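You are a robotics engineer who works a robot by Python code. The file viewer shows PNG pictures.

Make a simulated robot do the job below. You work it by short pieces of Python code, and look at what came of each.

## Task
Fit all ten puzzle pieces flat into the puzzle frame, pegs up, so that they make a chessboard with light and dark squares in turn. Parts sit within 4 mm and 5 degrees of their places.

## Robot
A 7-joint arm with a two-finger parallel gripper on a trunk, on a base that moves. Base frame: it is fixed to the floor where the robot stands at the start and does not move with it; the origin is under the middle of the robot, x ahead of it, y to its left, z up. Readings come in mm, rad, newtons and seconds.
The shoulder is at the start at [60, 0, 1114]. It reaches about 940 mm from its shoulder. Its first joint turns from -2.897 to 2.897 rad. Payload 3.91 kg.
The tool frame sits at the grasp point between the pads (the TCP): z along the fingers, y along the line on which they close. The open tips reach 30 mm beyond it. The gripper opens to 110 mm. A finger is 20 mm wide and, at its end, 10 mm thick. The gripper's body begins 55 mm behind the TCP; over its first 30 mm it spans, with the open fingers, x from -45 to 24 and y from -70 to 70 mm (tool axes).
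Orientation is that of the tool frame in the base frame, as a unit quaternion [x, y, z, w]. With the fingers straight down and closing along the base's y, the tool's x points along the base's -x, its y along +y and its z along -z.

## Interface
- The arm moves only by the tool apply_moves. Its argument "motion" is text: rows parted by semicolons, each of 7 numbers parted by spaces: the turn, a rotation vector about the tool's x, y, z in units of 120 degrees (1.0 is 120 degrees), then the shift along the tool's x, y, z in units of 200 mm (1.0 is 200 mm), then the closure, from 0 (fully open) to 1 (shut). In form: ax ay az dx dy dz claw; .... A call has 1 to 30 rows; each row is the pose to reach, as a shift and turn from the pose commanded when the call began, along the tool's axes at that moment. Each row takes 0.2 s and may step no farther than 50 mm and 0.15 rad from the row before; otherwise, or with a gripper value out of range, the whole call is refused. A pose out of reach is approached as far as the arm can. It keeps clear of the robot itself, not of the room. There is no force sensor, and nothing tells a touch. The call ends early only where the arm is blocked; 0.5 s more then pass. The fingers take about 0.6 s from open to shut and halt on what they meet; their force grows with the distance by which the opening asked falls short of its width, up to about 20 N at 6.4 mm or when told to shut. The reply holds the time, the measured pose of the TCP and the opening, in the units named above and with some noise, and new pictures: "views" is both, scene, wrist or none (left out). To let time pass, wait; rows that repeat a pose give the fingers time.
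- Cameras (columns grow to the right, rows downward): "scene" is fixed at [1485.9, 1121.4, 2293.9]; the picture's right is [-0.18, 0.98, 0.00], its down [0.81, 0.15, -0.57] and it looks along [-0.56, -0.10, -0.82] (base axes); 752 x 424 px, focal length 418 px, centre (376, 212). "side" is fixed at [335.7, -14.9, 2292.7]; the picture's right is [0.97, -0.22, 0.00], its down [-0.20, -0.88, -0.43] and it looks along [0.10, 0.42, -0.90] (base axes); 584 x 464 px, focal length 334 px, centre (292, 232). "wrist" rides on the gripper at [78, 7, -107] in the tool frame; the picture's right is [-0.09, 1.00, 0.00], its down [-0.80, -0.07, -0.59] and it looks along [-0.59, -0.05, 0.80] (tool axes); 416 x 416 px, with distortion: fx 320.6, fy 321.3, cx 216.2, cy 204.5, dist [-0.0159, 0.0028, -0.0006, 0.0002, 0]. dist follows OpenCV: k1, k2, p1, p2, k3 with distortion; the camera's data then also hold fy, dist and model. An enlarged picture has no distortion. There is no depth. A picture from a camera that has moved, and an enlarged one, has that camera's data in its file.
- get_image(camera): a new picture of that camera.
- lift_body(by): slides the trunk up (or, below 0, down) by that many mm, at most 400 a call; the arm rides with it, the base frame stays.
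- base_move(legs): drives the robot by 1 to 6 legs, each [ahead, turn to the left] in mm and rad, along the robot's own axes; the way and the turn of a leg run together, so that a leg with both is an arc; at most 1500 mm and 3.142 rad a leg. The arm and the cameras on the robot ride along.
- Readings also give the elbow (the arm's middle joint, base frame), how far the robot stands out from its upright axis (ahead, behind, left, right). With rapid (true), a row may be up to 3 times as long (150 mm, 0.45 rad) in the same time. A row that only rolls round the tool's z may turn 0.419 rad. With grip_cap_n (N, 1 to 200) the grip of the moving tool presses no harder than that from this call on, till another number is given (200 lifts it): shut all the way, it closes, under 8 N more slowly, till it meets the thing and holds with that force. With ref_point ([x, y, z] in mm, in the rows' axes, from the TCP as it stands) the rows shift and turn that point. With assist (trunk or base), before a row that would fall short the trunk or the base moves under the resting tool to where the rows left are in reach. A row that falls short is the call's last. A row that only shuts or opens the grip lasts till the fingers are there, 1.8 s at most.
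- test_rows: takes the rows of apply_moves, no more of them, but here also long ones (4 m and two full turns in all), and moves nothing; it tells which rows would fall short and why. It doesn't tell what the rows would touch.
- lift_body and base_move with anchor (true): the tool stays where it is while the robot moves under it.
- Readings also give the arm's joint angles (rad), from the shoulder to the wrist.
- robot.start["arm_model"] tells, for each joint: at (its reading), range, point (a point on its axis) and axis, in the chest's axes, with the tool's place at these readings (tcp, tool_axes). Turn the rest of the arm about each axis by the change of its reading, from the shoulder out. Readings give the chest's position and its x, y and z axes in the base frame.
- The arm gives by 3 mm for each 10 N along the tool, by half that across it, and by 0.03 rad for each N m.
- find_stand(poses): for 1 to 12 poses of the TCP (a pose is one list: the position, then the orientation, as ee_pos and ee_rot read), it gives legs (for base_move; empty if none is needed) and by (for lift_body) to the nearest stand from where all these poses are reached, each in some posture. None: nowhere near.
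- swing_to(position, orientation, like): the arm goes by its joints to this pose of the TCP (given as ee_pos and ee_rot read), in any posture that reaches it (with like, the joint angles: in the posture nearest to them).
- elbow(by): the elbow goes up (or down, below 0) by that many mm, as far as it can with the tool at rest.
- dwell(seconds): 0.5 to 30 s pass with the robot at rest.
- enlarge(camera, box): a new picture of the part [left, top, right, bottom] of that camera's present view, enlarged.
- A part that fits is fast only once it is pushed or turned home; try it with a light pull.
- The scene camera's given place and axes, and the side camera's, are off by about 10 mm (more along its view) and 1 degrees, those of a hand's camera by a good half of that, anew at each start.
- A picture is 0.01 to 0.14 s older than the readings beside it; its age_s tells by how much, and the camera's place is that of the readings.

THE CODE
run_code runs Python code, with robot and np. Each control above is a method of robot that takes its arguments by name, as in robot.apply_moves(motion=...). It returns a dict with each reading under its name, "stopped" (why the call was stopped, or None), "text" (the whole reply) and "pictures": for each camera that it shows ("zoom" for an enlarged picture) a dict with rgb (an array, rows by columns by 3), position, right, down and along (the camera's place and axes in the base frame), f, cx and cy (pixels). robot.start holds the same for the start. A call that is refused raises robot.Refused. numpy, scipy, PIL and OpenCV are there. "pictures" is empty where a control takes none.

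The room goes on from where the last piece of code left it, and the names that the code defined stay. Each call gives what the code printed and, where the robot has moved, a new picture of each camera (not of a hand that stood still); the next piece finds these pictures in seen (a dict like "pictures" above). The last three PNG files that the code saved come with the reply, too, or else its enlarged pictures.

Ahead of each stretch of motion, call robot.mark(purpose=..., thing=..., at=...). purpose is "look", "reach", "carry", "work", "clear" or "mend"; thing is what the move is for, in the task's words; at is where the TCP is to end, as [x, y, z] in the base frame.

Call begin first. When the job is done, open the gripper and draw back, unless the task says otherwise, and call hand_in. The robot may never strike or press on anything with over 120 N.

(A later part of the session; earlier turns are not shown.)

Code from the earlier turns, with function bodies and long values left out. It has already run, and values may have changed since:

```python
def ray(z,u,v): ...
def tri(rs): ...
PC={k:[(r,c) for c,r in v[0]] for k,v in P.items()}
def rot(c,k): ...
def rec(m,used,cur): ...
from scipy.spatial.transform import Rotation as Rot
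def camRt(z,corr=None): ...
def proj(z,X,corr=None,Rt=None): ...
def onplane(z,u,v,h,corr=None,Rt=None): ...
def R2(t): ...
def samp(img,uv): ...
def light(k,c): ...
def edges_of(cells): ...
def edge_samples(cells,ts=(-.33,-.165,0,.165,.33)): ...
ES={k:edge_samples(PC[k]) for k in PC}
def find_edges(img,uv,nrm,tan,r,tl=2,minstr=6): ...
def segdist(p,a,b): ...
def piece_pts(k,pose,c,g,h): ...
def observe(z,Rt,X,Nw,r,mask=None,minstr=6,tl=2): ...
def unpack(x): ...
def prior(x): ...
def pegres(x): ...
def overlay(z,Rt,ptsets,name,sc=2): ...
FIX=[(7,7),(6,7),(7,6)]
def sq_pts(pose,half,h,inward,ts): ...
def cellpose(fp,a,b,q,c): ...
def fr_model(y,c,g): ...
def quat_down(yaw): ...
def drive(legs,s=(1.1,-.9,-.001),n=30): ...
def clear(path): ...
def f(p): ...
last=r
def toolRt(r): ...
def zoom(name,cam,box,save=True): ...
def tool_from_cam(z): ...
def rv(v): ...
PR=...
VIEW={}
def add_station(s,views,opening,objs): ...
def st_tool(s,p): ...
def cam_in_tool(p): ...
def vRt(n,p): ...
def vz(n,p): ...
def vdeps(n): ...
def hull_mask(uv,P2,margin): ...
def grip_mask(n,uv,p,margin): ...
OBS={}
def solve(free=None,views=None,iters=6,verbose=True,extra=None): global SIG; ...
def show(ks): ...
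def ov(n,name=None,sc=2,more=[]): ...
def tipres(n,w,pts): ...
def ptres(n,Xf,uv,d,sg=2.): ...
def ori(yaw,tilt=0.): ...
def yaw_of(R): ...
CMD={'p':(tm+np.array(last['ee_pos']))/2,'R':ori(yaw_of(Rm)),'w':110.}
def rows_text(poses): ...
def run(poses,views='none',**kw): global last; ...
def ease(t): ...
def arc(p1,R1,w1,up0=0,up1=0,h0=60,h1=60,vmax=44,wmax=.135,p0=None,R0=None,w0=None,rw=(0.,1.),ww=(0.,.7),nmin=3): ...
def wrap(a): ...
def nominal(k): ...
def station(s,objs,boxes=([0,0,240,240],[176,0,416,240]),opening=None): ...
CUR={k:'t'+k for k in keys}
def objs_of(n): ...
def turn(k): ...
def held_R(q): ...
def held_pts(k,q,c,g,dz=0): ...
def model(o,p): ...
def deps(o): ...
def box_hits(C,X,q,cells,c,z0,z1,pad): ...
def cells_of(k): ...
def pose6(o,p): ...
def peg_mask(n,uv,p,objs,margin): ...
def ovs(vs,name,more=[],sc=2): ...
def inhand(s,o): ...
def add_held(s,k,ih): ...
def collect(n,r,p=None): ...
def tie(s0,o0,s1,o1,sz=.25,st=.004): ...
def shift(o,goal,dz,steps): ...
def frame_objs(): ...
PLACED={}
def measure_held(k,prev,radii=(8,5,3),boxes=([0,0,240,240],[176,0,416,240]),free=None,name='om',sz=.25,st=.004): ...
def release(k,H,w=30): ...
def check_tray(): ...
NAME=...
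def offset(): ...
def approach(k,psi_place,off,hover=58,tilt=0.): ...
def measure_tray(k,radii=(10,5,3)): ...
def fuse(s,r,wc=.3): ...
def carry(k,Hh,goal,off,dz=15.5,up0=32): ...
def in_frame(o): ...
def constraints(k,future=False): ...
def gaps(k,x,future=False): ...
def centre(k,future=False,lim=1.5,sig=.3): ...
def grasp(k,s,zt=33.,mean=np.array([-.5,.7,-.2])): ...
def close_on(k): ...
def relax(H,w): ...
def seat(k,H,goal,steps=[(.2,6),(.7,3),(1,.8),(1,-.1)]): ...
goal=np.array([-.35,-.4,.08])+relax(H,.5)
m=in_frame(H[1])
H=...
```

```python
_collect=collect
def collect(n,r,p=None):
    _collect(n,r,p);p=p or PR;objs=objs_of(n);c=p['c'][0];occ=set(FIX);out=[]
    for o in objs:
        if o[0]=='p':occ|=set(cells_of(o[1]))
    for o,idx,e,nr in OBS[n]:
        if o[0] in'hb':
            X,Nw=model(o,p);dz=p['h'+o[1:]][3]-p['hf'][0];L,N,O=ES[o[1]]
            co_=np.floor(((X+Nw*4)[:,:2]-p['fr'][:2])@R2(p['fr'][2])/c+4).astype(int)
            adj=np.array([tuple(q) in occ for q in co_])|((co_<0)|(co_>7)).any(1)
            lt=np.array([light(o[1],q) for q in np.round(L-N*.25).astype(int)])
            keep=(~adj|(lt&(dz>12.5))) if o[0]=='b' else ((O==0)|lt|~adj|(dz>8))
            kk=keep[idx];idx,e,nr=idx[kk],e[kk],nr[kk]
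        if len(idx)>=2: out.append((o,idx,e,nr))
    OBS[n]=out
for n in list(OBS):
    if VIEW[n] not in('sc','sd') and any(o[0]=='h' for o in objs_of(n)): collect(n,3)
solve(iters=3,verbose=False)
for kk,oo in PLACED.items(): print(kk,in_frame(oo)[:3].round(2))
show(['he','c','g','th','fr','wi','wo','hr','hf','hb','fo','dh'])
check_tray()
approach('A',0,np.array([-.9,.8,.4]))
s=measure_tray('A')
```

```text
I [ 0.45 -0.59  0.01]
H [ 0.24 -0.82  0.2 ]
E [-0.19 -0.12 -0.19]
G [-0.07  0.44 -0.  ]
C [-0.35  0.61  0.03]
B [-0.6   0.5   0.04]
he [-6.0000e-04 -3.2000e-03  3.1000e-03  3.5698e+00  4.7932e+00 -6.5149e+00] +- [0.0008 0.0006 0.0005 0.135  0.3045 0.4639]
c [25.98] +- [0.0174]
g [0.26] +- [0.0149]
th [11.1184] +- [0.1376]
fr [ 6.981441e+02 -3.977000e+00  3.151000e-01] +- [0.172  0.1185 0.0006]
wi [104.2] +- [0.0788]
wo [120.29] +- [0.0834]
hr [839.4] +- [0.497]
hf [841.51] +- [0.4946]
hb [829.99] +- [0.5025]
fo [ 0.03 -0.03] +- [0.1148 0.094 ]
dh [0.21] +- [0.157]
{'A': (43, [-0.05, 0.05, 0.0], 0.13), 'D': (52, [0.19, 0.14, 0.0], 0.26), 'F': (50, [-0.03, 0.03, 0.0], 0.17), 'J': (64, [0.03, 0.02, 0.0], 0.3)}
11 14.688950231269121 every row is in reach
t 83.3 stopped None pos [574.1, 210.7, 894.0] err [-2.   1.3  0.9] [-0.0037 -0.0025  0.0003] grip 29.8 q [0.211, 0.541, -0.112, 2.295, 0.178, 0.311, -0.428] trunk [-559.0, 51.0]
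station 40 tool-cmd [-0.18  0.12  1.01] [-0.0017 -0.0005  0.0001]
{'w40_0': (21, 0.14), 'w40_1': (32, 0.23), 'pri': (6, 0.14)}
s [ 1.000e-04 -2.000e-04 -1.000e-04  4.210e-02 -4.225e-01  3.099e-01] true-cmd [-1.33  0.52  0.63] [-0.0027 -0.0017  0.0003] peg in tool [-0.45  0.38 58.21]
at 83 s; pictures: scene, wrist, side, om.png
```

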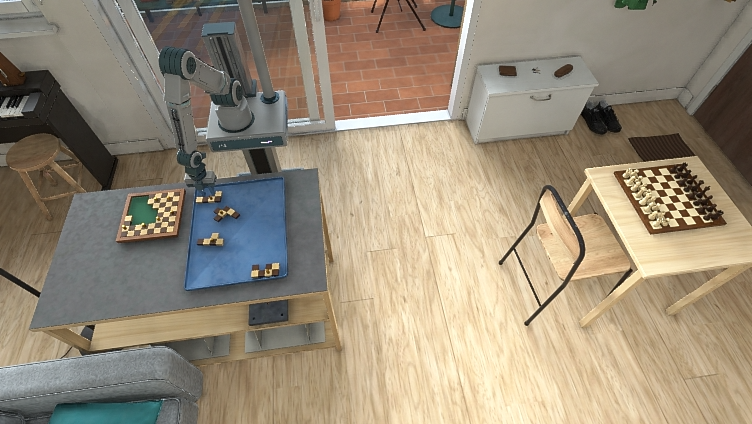

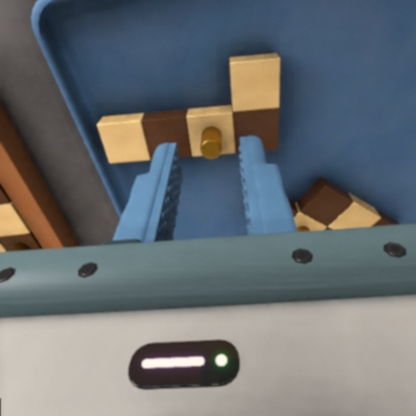

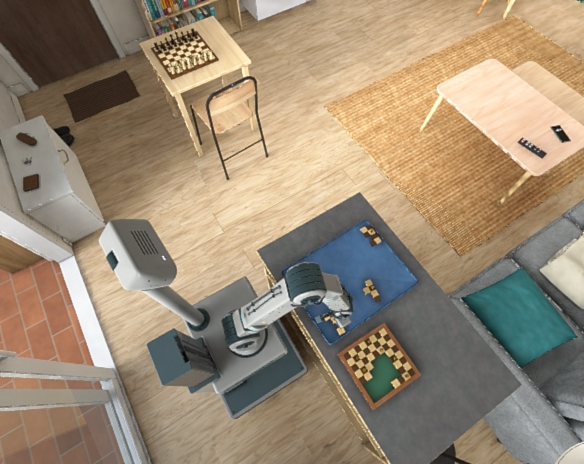

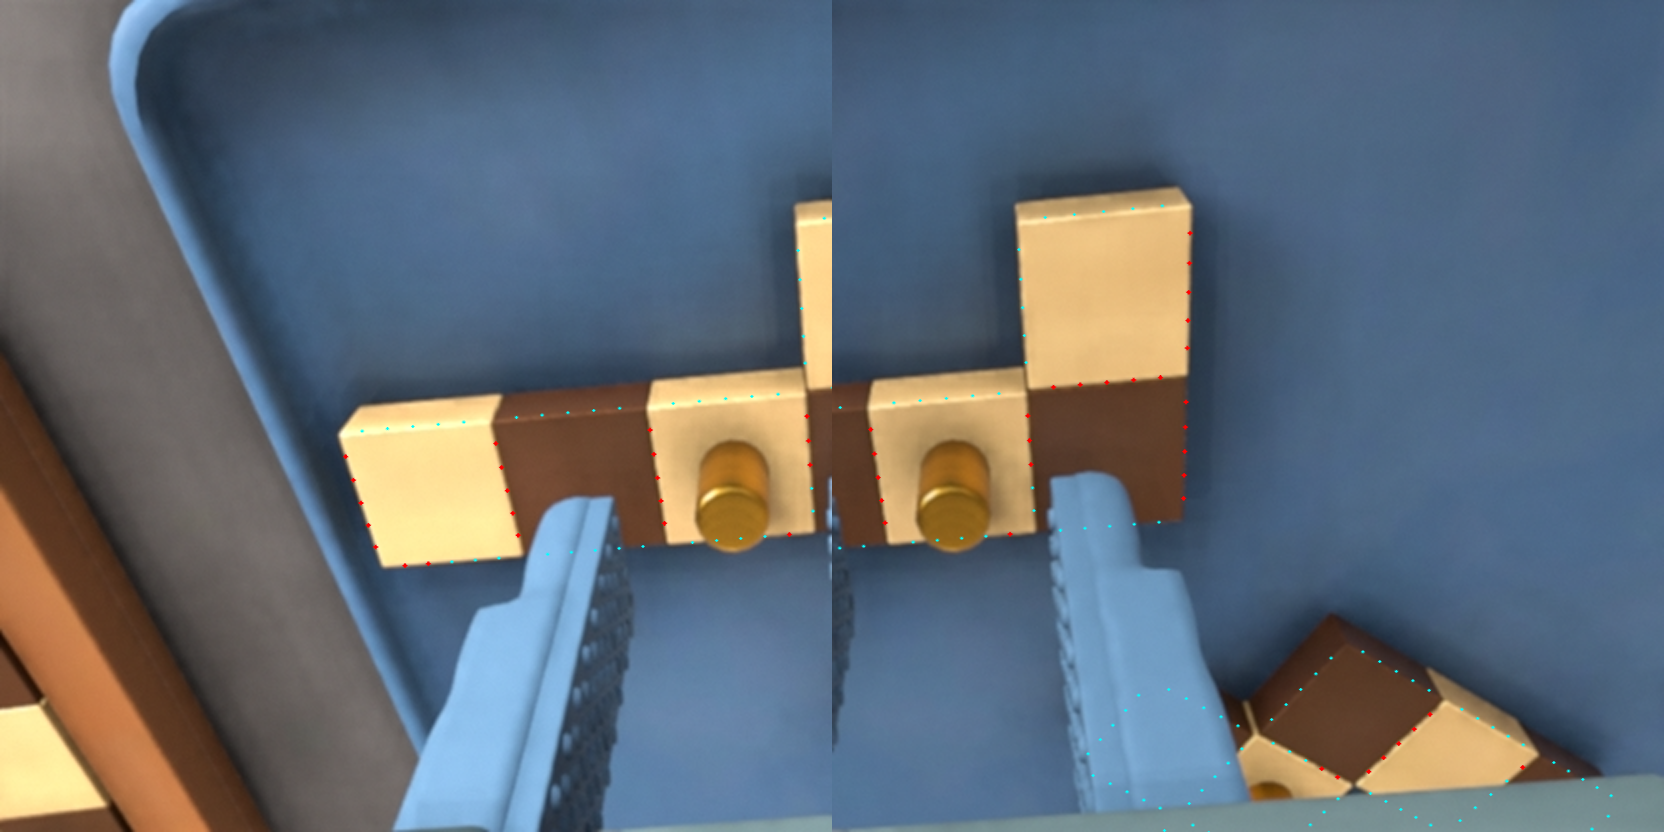

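```python
def peg_clear(k,ih,rows):
    pts=np.array([[a+e,b+f,0] for a,b in PC[k] for e in(-.5,0,.5) for f in(-.5,0,.5)])*26.;pts[:,2]=-11.3
    pg=[np.r_[PR[o][:2],PR['hf'][0]+17.2] for o in PLACED.values()]+[np.r_[PR[o][:2],PR['h'][0]+17] for kk,o in CUR.items() if kk!=k]
    seq=[(CMD['p'],CMD['R'],0)]+rows;best=99
    for (p0,R0,_),(p1,R1,_) in zip(seq,seq[1:]):
        for t in np.linspace(0,1,6):
            R=Rot.from_rotvec((R1*R0.inv()).as_rotvec()*t)*R0;X=R.apply(pts@ih[0].T+ih[1])+p0+(p1-p0)*t
            for q in pg: best=min(best,np.min(np.hypot(np.maximum(np.linalg.norm(X[:,:2]-q[:2],axis=1)-6,0),np.maximum(X[:,2]-q[2],0))))
    return best
def carry(k,Hh,goal,off,dz=15.5,up0=32):
    R,t=st_tool(Hh[0],PR);ih=inhand(*Hh);n_=nominal(k)
    dyaw=wrap(n_[2]+np.radians(goal[2])-PR[Hh[1]][2]);Rz=Rot.from_euler('z',dyaw)
    R1=Rz*CMD['R'];peg=np.r_[n_[:2]+R2(PR['fr'][2])@goal[:2],PR['hf'][0]+PR['dh'][0]+dz]
    tgt=peg-Rz.apply(R@ih[1])
    rows=arc(tgt-off,R1,0,up0=up0,up1=24,h0=50,h1=50);tr=robot.test_rows(motion=rows_text(rows))['text'];pc=peg_clear(k,ih,rows);print(len(rows),tr,'peg clearance',round(pc,1))
    assert tr.startswith('every') and pc>4
    robot.mark(purpose="carry",thing=NAME[k],at=[*map(float,tgt-[0,0,dz])])
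    return run(rows)
Hh=grasp('A',s,mean=np.array([-1.1,.8,.5]))
print(centre('A'),gaps('A',centre('A')))
MEAN=np.array([-1.2,.35,.9])
if 8<last['grip_width']<14:
    carry('A',Hh,np.array([-.8,-.35,0]),MEAN,dz=14)
    H=measure_held('A',Hh);print(gaps('A',in_frame(H[1])))
```

```text
t 84.4 stopped None pos [574.5, 209.9, 869.3] err [-1.9  0.4  1.3] [-0.0037 -0.0025  0.0003] grip 29.8 q [0.234, 0.609, -0.087, 2.288, 0.19, 0.25, -0.438] trunk [-559.0, 51.0]
t 85.0 stopped None pos [574.6, 210.0, 869.3] err [-1.8  0.5  1.3] [-0.0037 -0.0025  0.0003] grip 10.6 q [0.236, 0.609, -0.086, 2.286, 0.19, 0.25, -0.438] trunk [-559.0, 51.0]
station 41 tool-cmd [-0.27  0.51  1.8 ] [-0.0018 -0.0026  0.0008]
{'w41_0': (15, 0.22), 'w41_1': (16, 0.18), 'pri': (9, 0.17)}
moved by grip [-0.272 -0.429  0.001] in hand [ 0.32 -0.12 33.51]
[-0.64221034 -0.38077814  0.03120366] {'E+v': 0.72, 'H+u': 1.28, 'I-v': 0.73}
12 every row is in reach peg clearance 7.1
t 87.8 stopped None pos [738.6, -4.9, 888.0] err [-1.4 -0.  -0.3] [0.0013 0.0043 0.0007] grip 10.6 q [0.606, 0.88, -0.126, 1.536, 0.143, 0.74, -0.803] trunk [-559.0, 51.0]
station 42 tool-cmd [-0.44  1.23 -1.11] [-0.001   0.0036  0.0019]
{'w42_0': (79, 0.24), 'w42_1': (136, 0.19), 'x': (3, 0.09), 'pri': (12, 0.18)}
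local [-3.200e-01  3.900e-01 -1.000e-02  1.271e+01  2.200e-01  3.300e-01]
du dv dyaw dz tilt [-0.28  0.38 -0.02 12.7   0.22  0.32] in hand [ 0.38 -0.07 33.48] s [-5.000e-04 -1.000e-04 -3.000e-04 -6.073e-01  5.050e-01 -1.255e-01]
true-cmd [-0.68  1.05 -0.43] [0.0007 0.004  0.0016]
{'E+v': -0.03, 'H+u': 0.89, 'I-v': 1.47}
at 88 s; pictures: scene, wrist, side, om.png
```

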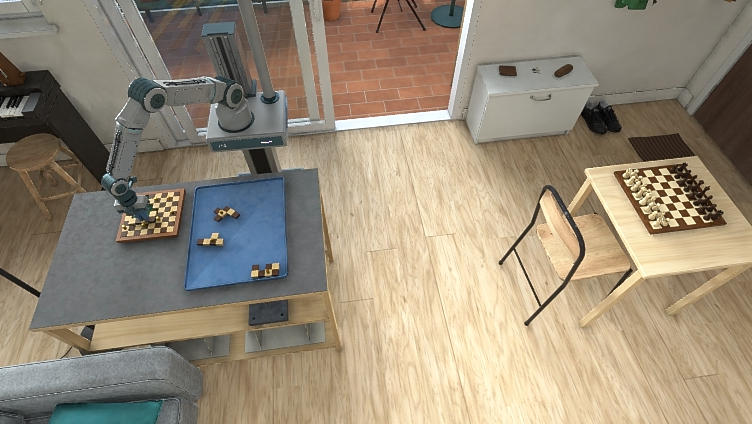

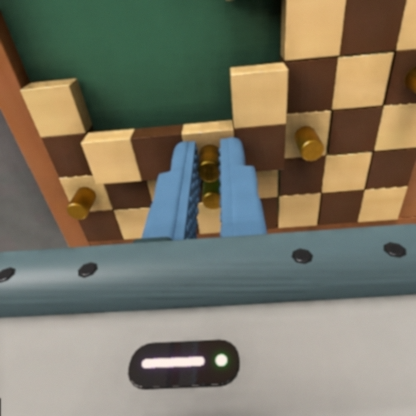

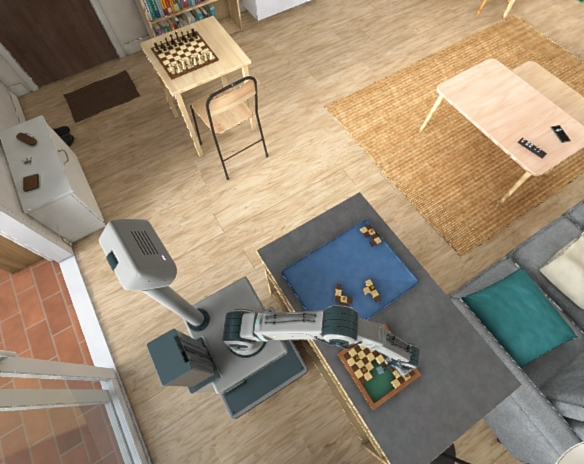

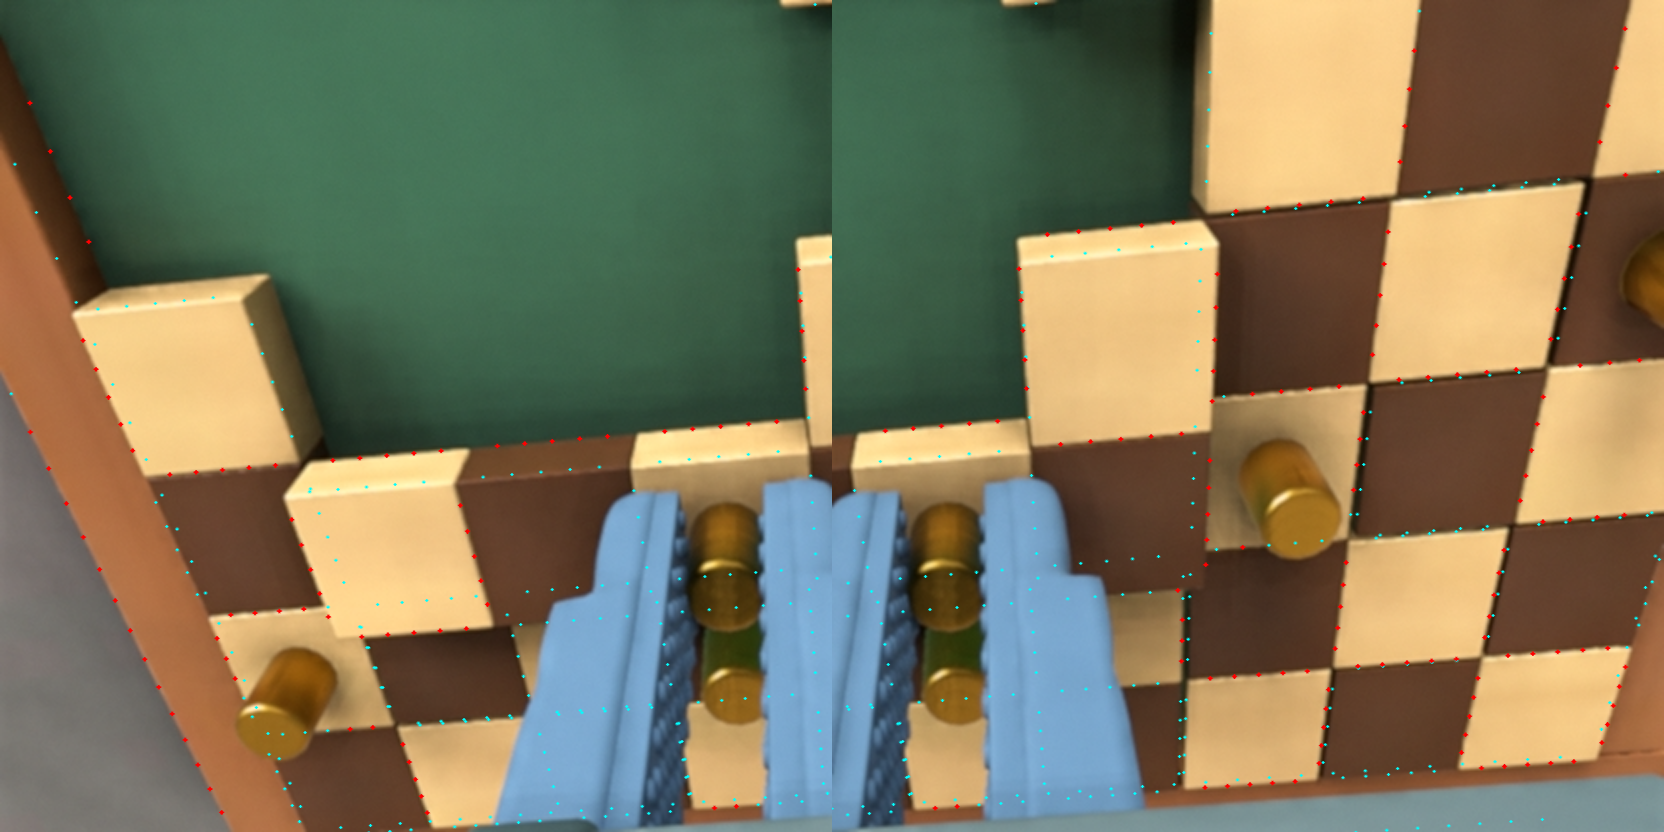

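```python
goal=np.array([-.7,-.38,.03])+relax(H,.55);print(goal)
r=run(shift(H[1],goal,0,[(1,12.),(1,10.8),(1,7.8)]))
H=measure_held('A',H,sz=.1);m=in_frame(H[1]);print(gaps('A',m))
if m[3]<10.2 and np.abs(m[4:]).max()<.8:
    H=seat('A',H,(.35,.0,0.1),[(.4,6),(.8,2.8),(1,.8),(1,-.1)])
```

```text
[-0.30707266 -0.10287856  0.04779239]
t 88.9 stopped None pos [740.0, -5.9, 884.1] err [-0.1 -0.5  0.7] [ 0.0013  0.0043 -0.0005] grip 10.6 q [0.609, 0.887, -0.126, 1.534, 0.143, 0.733, -0.805] trunk [-559.0, 51.0]
station 43 tool-cmd [-0.67  0.5  -0.55] [0.0009 0.0045 0.0007]
{'w43_0': (74, 0.2), 'w43_1': (126, 0.18), 'x': (3, 0.06), 'pri': (12, 0.16)}
local [-0.65 -0.62 -0.    8.62  0.19  0.34]
du dv dyaw dz tilt [-0.61 -0.62 -0.02  8.59  0.16  0.35] in hand [ 0.37 -0.06 33.51] s [ 2.000e-04 -2.000e-04 -6.000e-04  3.052e-01  7.792e-01 -5.230e-02]
true-cmd [-0.79  0.41  0.37] [0.001  0.0042 0.0007]
{'E+v': 0.96, 'H+u': 1.21, 'I-v': 0.46}
t 90.3 stopped None pos [740.4, -3.9, 875.0] err [-0.4  0.6  0.3] [ 0.0013  0.0043 -0.0026] grip 10.6 q [0.606, 0.902, -0.124, 1.532, 0.145, 0.719, -0.801] trunk [-559.0, 51.0]
station 44 tool-cmd [0.28 1.43 1.41] [ 0.      0.0021 -0.0012]
{'w44_0': (70, 0.17), 'w44_1': (107, 0.2), 'x': (3, 0.08), 'pri': (12, 0.03)}
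local [ 1.08  0.21 -0.05  0.03  0.07  0.3 ]
du dv dyaw dz tilt [ 1.08  0.21 -0.06  0.01  0.04  0.28] in hand [ 0.34 -0.09 33.51] s [ 1.000e-04  2.000e-04  0.000e+00 -3.140e-02  3.810e-02  1.046e-01]
true-cmd [-0.22  0.88  0.49] [ 0.0005  0.0033 -0.0019]
{'E+v': 0.13, 'H+u': -0.51, 'I-v': 1.28}
t 90.8 stopped None pos [740.6, -3.8, 874.8] err [-0.2  0.7  0.1] [ 0.0013  0.0043 -0.0026] grip 29.7 q [0.606, 0.902, -0.122, 1.532, 0.145, 0.719, -0.801] trunk [-559.0, 51.0]
station 45 tool-cmd [0.37 1.45 1.31] [ 0.0001  0.0021 -0.0011]
{'w45_0': (57, 0.16), 'w45_1': (105, 0.13), 'pri': (6, 0.17)}
solve s 4.0
I [ 0.38 -0.56 -0.02  0.  ]
H [ 0.27 -0.79  0.16  0.  ]
E [-0.03 -0.14 -0.15  0.  ]
G [ 0.04  0.4  -0.02  0.  ]
C [-0.27  0.58  0.03  0.  ]
B [-0.52  0.47  0.03  0.  ]
A [ 0.99  0.36 -0.01  0.  ]
true-cmd [-0.13  1.09  0.34] [ 0.0004  0.0034 -0.0018]
at 91 s; pictures: scene, wrist, side, om.png
```

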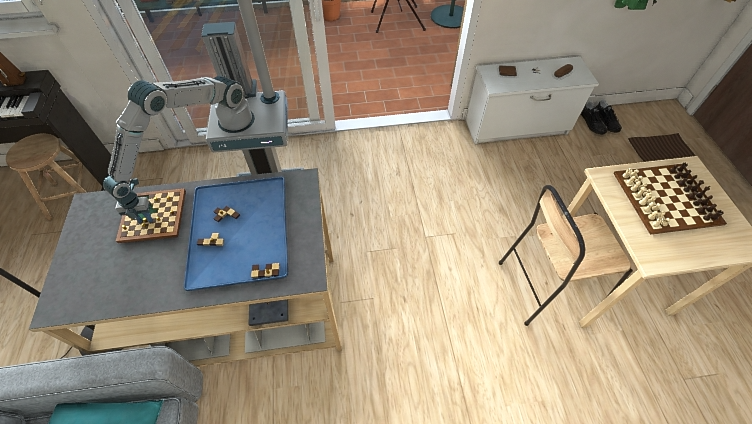

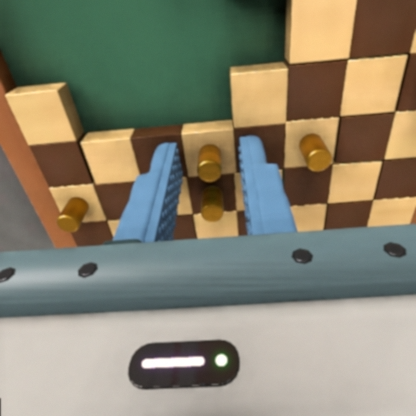

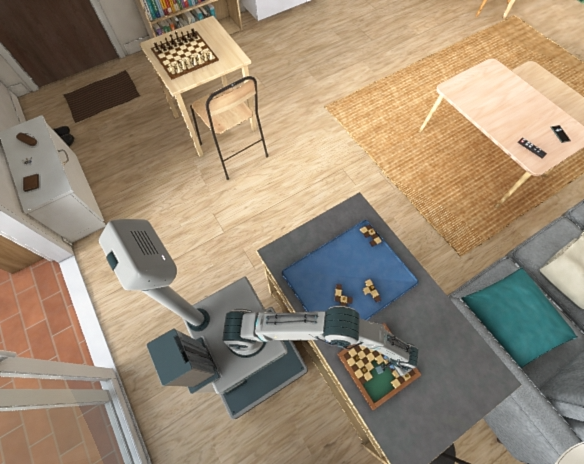

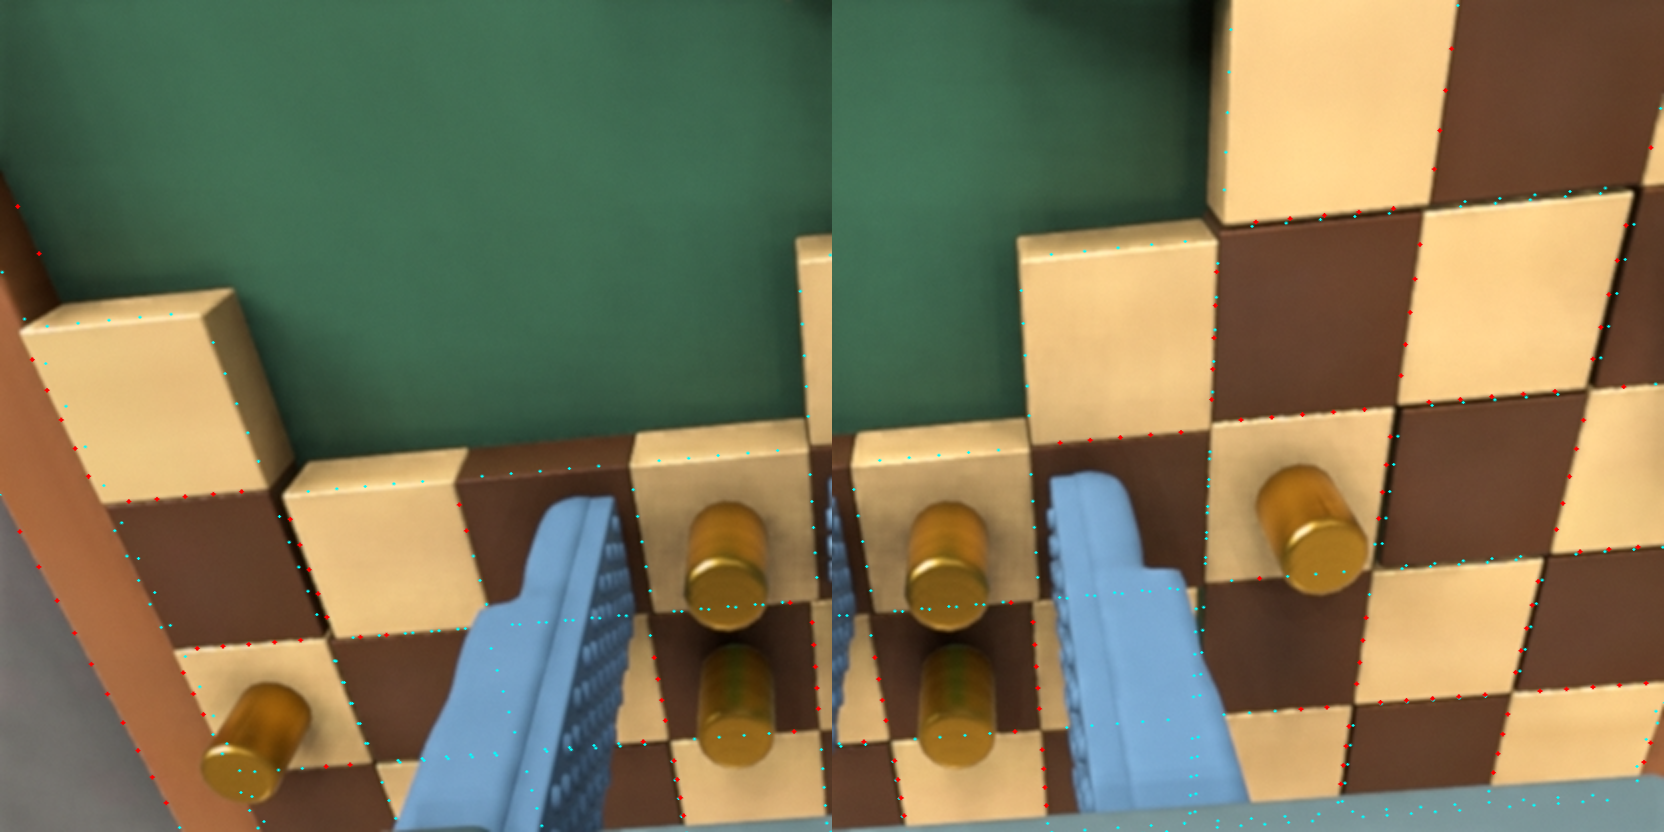

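```python
check_tray()
approach('D',0,np.array([-.7,.8,.2]))
s=measure_tray('D')
```

```text
{'D': (53, [0.18, 0.14, 0.0], 0.22), 'F': (50, [-0.02, 0.03, 0.0], 0.17), 'J': (64, [0.04, 0.02, 0.0], 0.29)}
22 158.20421566443736 every row is in reach
t 95.7 stopped None pos [637.9, 286.3, 894.7] err [-0.6  1.6  1.3] [-0.     -0.      0.0041] grip 29.7 q [0.464, 0.672, 0.398, 2.066, -0.527, 0.501, -2.131] trunk [-559.0, 51.0]
station 46 tool-cmd [-1.52  1.64  0.02] [-0.0005 -0.0015  0.0059]
{'w46_0': (45, 0.51), 'w46_1': (46, 0.58), 'pri': (6, 0.75)}
s [-5.000e-04 -4.000e-04  7.000e-04  2.834e-01  7.429e-01 -4.545e-01] true-cmd [-0.92  0.85  1.42] [-0.0005 -0.0002  0.0043] peg in tool [ 0.19 -0.16 59.23]
at 96 s; pictures: scene, wrist, side, om.png
```

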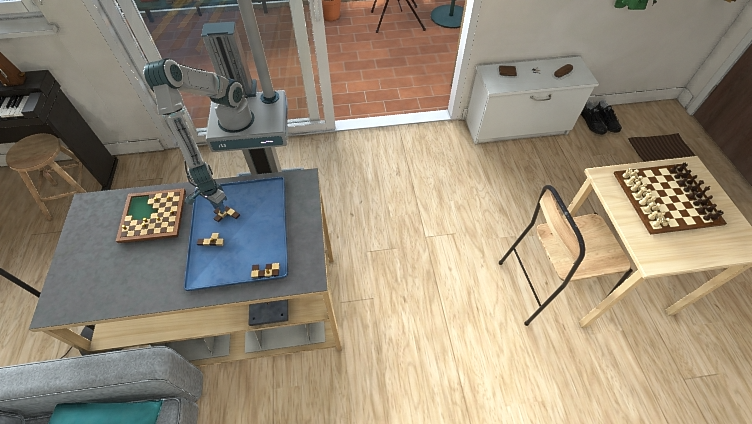

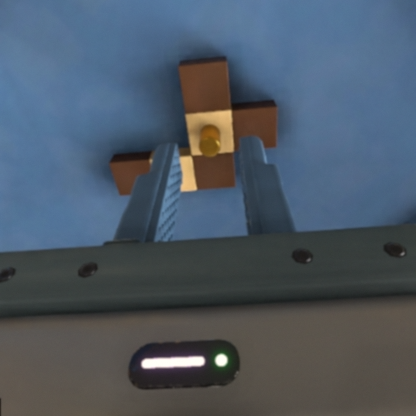

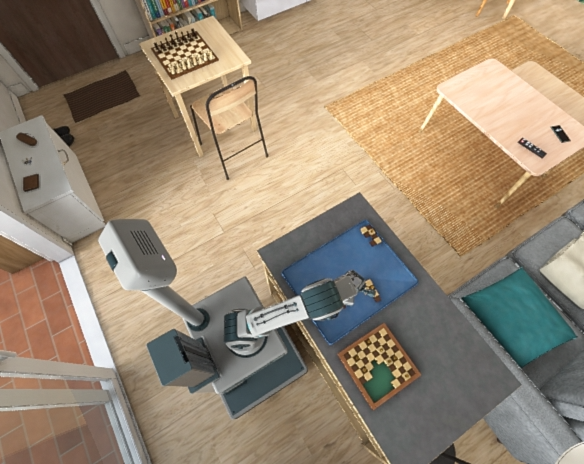

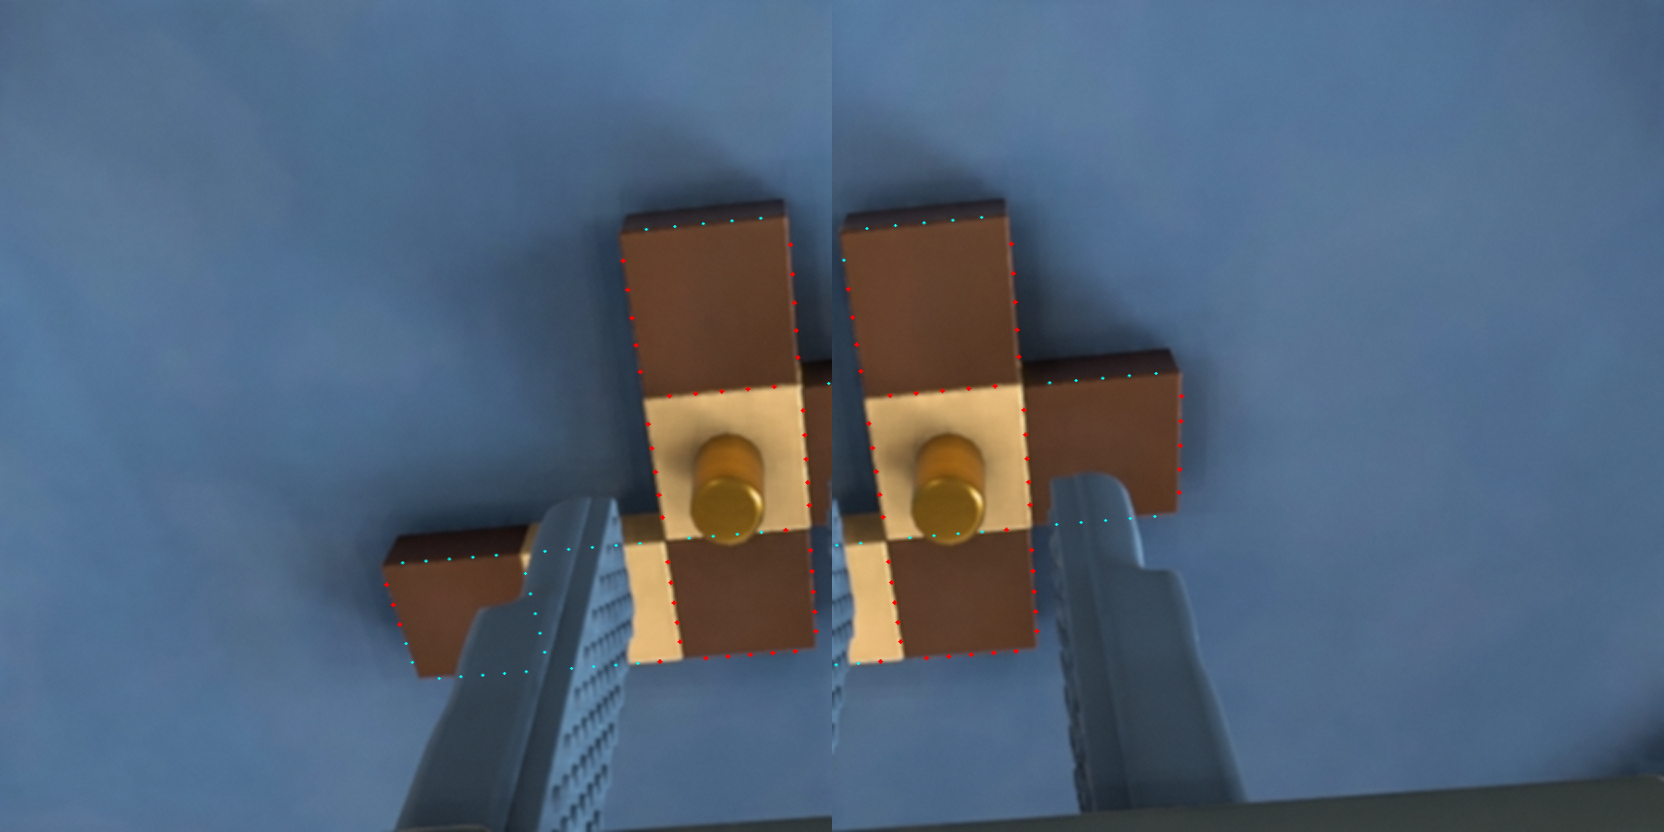

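```python
Hh=grasp('D',s,mean=np.array([-.9,.8,.6]))
print(centre('D'),gaps('D',centre('D')))
MEAN=np.array([-1.05,.45,.8])
if 8<last['grip_width']<14:
    carry('D',Hh,centre('D'),MEAN,dz=14)
    H=measure_held('D',Hh);print(gaps('D',in_frame(H[1])))
```

```text
t 96.9 stopped None pos [637.5, 284.8, 868.2] err [-1.3  0.   0.6] [-0.     -0.      0.0021] grip 29.7 q [0.429, 0.73, 0.354, 2.058, -0.564, 0.449, -2.1] trunk [-559.0, 51.0]
t 97.7 stopped None pos [637.8, 286.3, 868.5] err [-1.   1.5  0.9] [-0.002   0.0004  0.0021] grip 10.6 q [0.431, 0.728, 0.354, 2.058, -0.564, 0.449, -2.1] trunk [-559.0, 51.0]
station 47 tool-cmd [-0.33  0.87 -0.22] [ 0.0002 -0.0001  0.0039]
{'w47_0': (23, 0.35), 'w47_1': (18, 0.75), 'pri': (9, 0.2)}
moved by grip [-0.5    0.567 -0.002] in hand [-0.76  0.08 32.88]
[ 0.17964001 -0.14668765  0.07765504] {'A+u': 1.22, 'B-u': 1.2, 'G+v': 1.06, 'A+v': 0.98, 'B+v': 1.18, 'I-v': 0.93}
23 every row is in reach peg clearance 7.0
t 102.8 stopped None pos [689.2, -19.8, 888.7] err [-1.1  1.5  0.9] [-0.0043  0.0013  0.0011] grip 10.6 q [0.66, 0.803, -0.127, 1.707, 0.145, 0.642, -0.876] trunk [-559.0, 51.0]
station 48 tool-cmd [-0.27  1.75  0.56] [-0.0055  0.0018  0.0035]
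{'w48_0': (83, 0.19), 'w48_1': (136, 0.23), 'x': (3, 0.05), 'pri': (12, 0.13)}
local [ 0.5   0.23  0.03 14.32 -0.37  0.17]
du dv dyaw dz tilt [ 0.45  0.2   0.02 14.33 -0.35  0.17] in hand [-5.100e-01  2.000e-02  3.289e+01] s [ 4.000e-04 -0.000e+00 -1.000e-04 -9.310e-02 -3.716e-01 -3.225e-01]
true-cmd [-0.65  1.21  1.13] [-0.0053  0.0014  0.0024]
{'A+u': 1.01, 'B-u': 1.54, 'G+v': 0.72, 'A+v': 0.69, 'B+v': 0.76, 'I-v': 1.27}
at 103 s; pictures: scene, wrist, side, om.png
```

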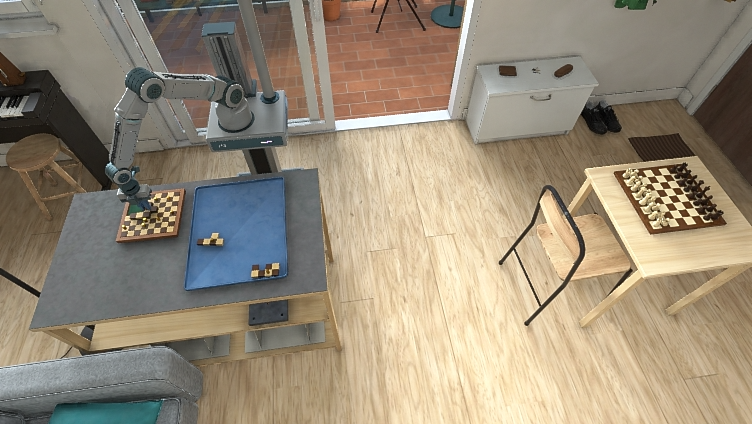

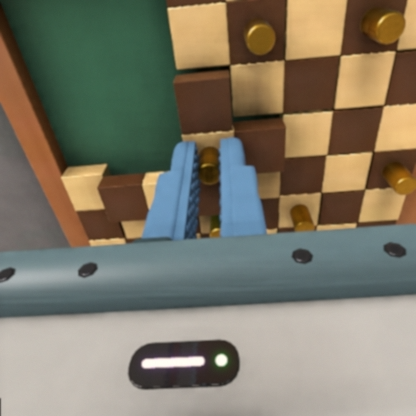

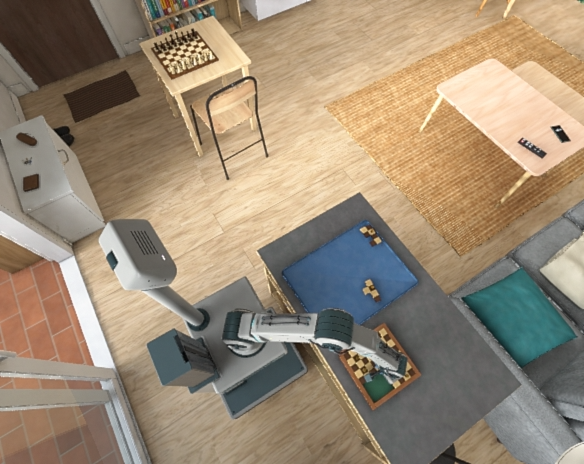

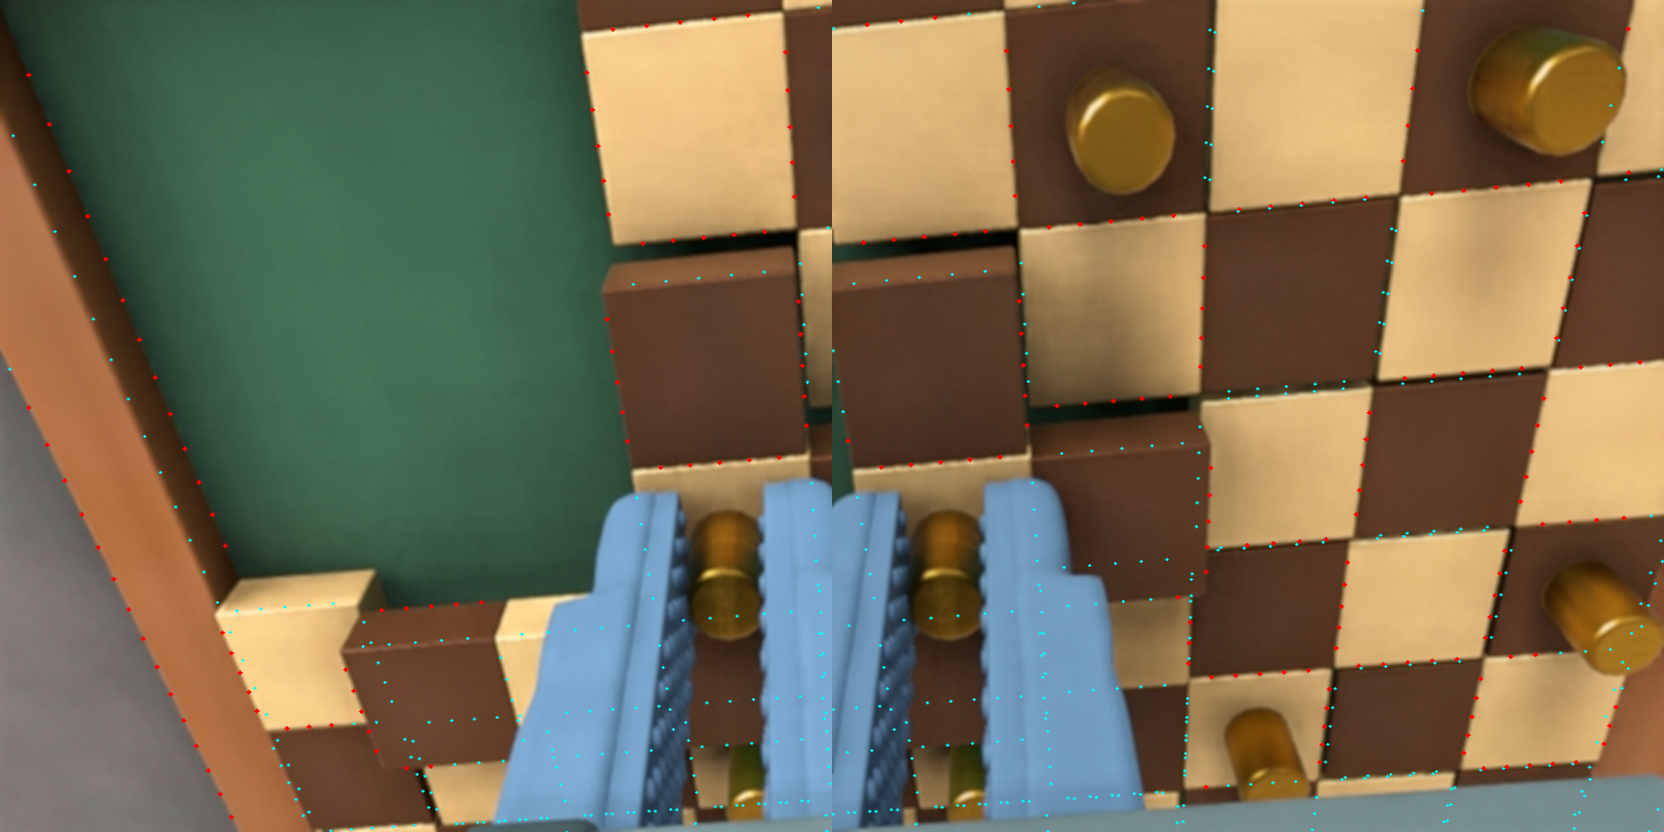

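```python
goal=centre('D')+relax(H,.6);print(goal)
r=run(shift(H[1],goal,0,[(1,13.),(1,11.),(1,8.3)]))
H=measure_held('D',H,sz=.1);m=in_frame(H[1]);print(gaps('D',m))
if m[3]<10.2 and np.abs(m[4:]).max()<.8:
    H=seat('D',H,np.array([.85,.5,0.])+relax(H,.4),[(.4,6),(.8,2.8),(1,.8),(1,-.1)])
```

```text
[0.52127961 0.21150339 0.15197498]
t 103.8 stopped None pos [688.8, -20.4, 882.5] err [-1.6  0.8  0.7] [-0.0043  0.0013  0.0011] grip 10.6 q [0.661, 0.813, -0.126, 1.705, 0.147, 0.632, -0.878] trunk [-559.0, 51.0]
station 49 tool-cmd [-0.29  0.33 -0.26] [-0.0044  0.0014  0.0011]
{'w49_0': (79, 0.18), 'w49_1': (121, 0.2), 'x': (3, 0.15), 'pri': (12, 0.12)}
local [ 0.13  0.1   0.11  7.96 -0.27  0.2 ]
du dv dyaw dz tilt [ 0.12  0.09  0.12  7.95 -0.26  0.22] in hand [-5.00e-01  2.00e-02  3.29e+01] s [ 1.000e-04  2.000e-04  4.000e-04 -2.821e-01  1.786e-01 -3.451e-01]
true-cmd [-0.99  0.94  0.78] [-0.0045  0.0016  0.0007]
{'A+u': 1.22, 'B-u': 1.15, 'G+v': 0.81, 'A+v': 0.75, 'B+v': 0.88, 'I-v': 1.17}
t 105.0 stopped None pos [690.8, -18.6, 875.1] err [-0.2  1.8  1.4] [-0.0043  0.0013  0.0034] grip 10.6 q [0.661, 0.831, -0.122, 1.7, 0.147, 0.62, -0.876] trunk [-559.0, 51.0]
station 50 tool-cmd [-0.02  1.28  0.42] [-0.0046  0.001   0.0031]
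{'w50_0': (67, 0.18), 'w50_1': (110, 0.22), 'x': (3, 0.0), 'pri': (12, 0.26)}
local [ 1.47  0.47  0.28  0.37 -0.31  0.24]
du dv dyaw dz tilt [ 1.45  0.47  0.28  0.37 -0.31  0.23] in hand [-0.5  -0.05 32.91] s [ 8.000e-04  8.000e-04 -3.000e-04  4.809e-01 -5.170e-01 -1.522e-01]
true-cmd [-0.43  1.02  1.24] [-0.0054  0.0017  0.0035]
{'A+u': -0.26, 'B-u': 2.39, 'G+v': 0.4, 'A+v': 0.27, 'B+v': 0.54, 'I-v': 1.59}
t 105.5 stopped None pos [691.0, -18.6, 875.0] err [0.  1.8 1.3] [-0.0043  0.0013  0.0034] grip 29.7 q [0.661, 0.831, -0.122, 1.7, 0.147, 0.62, -0.876] trunk [-559.0, 51.0]
station 51 tool-cmd [0.2  1.16 0.33] [-0.0047  0.0008  0.0029]
{'w51_0': (72, 0.17), 'w51_1': (120, 0.18), 'pri': (6, 0.44)}
solve s 4.4
I [ 0.42 -0.56 -0.02 -0.  ]
H [ 0.3  -0.79  0.17 -0.  ]
E [ 0.01 -0.13 -0.15 -0.  ]
G [ 0.04  0.41 -0.01 -0.  ]
C [-0.32  0.59 -0.   -0.  ]
B [-0.62  0.45 -0.04 -0.  ]
A [ 1.02  0.42 -0.01 -0.  ]
D [ 1.33  0.36  0.13 -0.  ]
true-cmd [-0.14  0.88  0.86] [-0.0052  0.0015  0.0033]
at 106 s; pictures: scene, wrist, side, om.png
```

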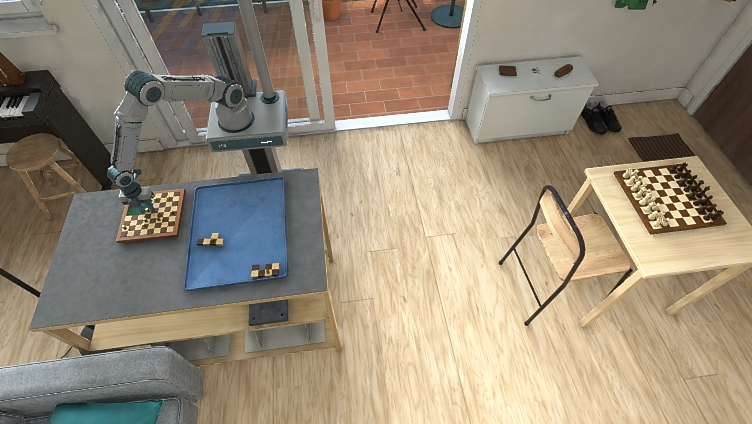

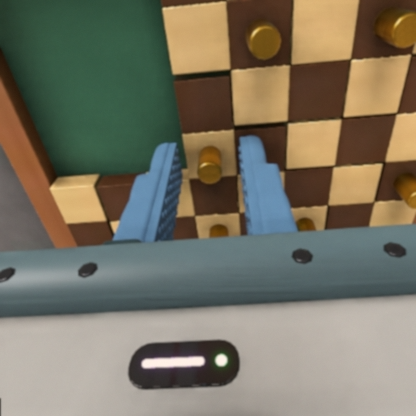

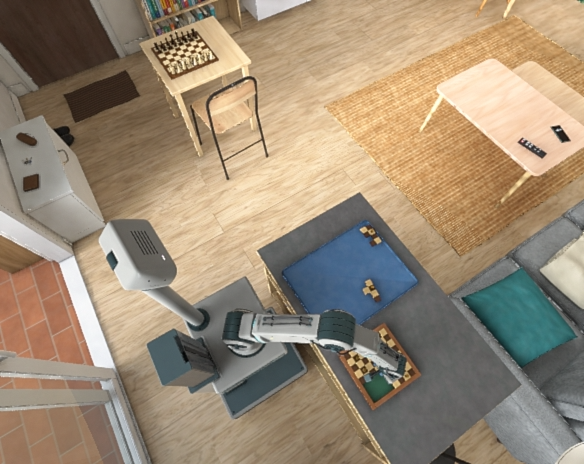

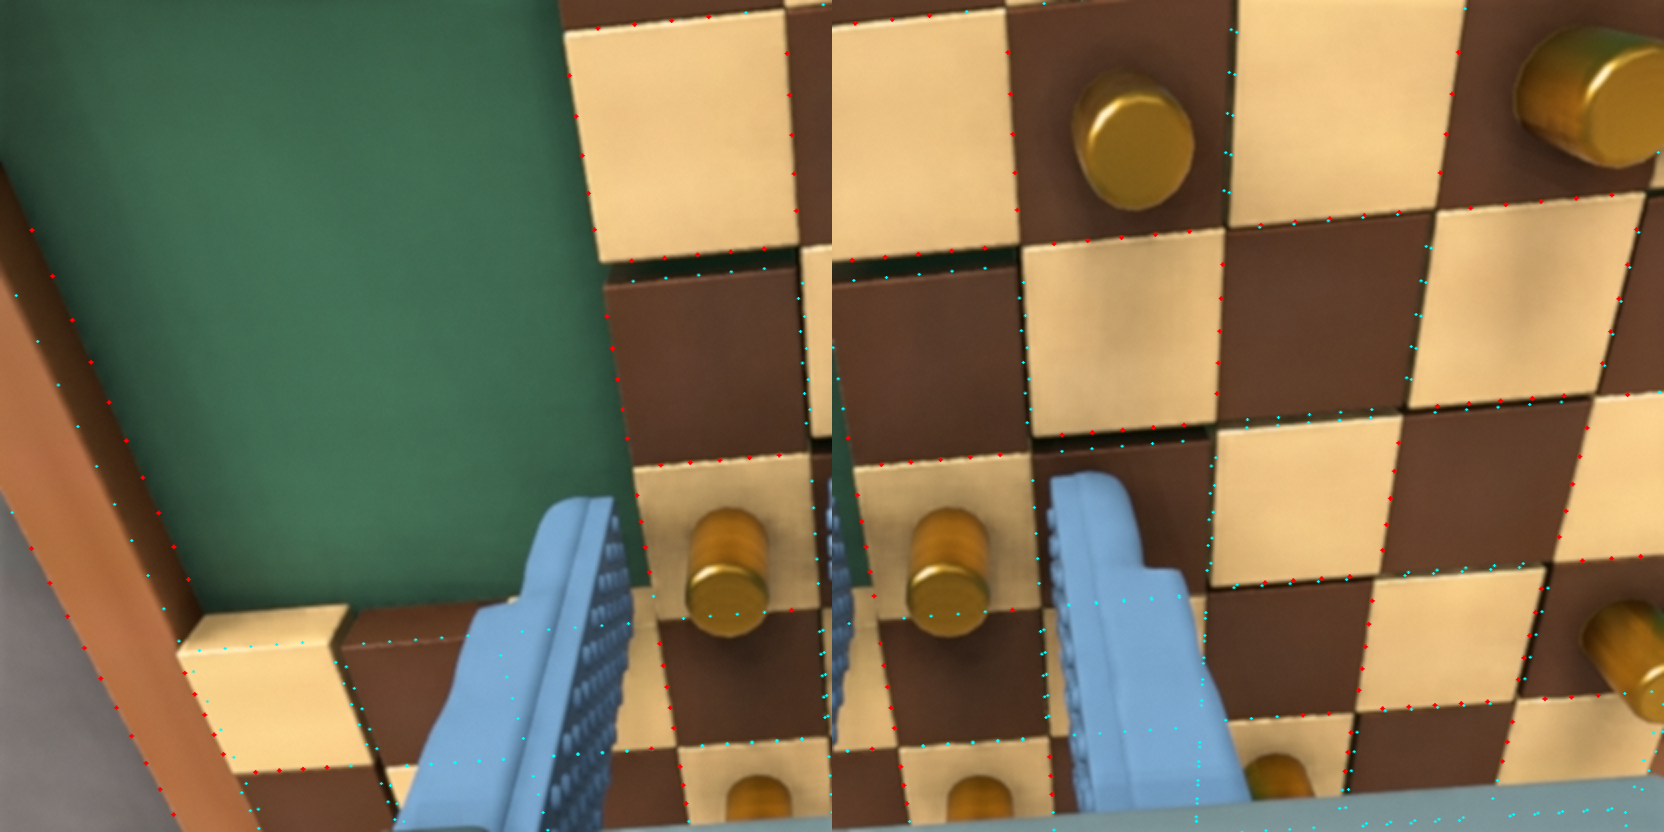

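```python
check_tray()
k='J';psi=PR['fr'][2]-np.pi/2-turn(k);RJ=ori(psi,np.radians(16))
def gripJ(): return np.r_[PR[CUR['J']][:2],PR['h'][0]+10.5]-RJ.apply([0,0,25])
offJ=np.array([-.6,.8,.0])
rows=arc(gripJ()+[0,0,26]-offJ,RJ,30,up0=22,h0=55,h1=45)
tr=robot.test_rows(motion=rows_text(rows+[(gripJ()-offJ,RJ,30)]))['text'];print(len(rows),np.degrees(psi),tr)
if tr.startswith('every'):
    robot.mark(purpose="reach",thing=NAME[k],at=[*map(float,gripJ())])
    run(rows);s=measure_tray('J')
```

```text
{'F': (50, [-0.02, 0.03, 0.0], 0.17), 'J': (64, [0.04, 0.03, 0.0], 0.29)}
19 15.265702726018583 every row is in reach
t 109.8 stopped None pos [859.0, 569.7, 898.0] err [-0.7  2.   2. ] [ 0.0034  0.0005 -0.0027] grip 29.7 q [-0.307, 1.18, -0.232, 0.895, 0.192, 0.813, 0.176] trunk [-559.0, 51.0]
station 52 tool-cmd [-0.99  2.03  0.93] [ 0.0033  0.0009 -0.0005]
{'w52_0': (57, 0.29), 'w52_1': (42, 0.19), 'pri': (6, 0.38)}
s [ 3.000e-04  7.000e-04 -5.000e-04  3.026e-01 -6.530e-02 -1.740e-02] true-cmd [-1.05  1.83  1.59] [ 0.0027  0.0013 -0.0012] peg in tool [10.2 -1.3 61.6]
at 110 s; pictures: scene, wrist, side, om.png
```

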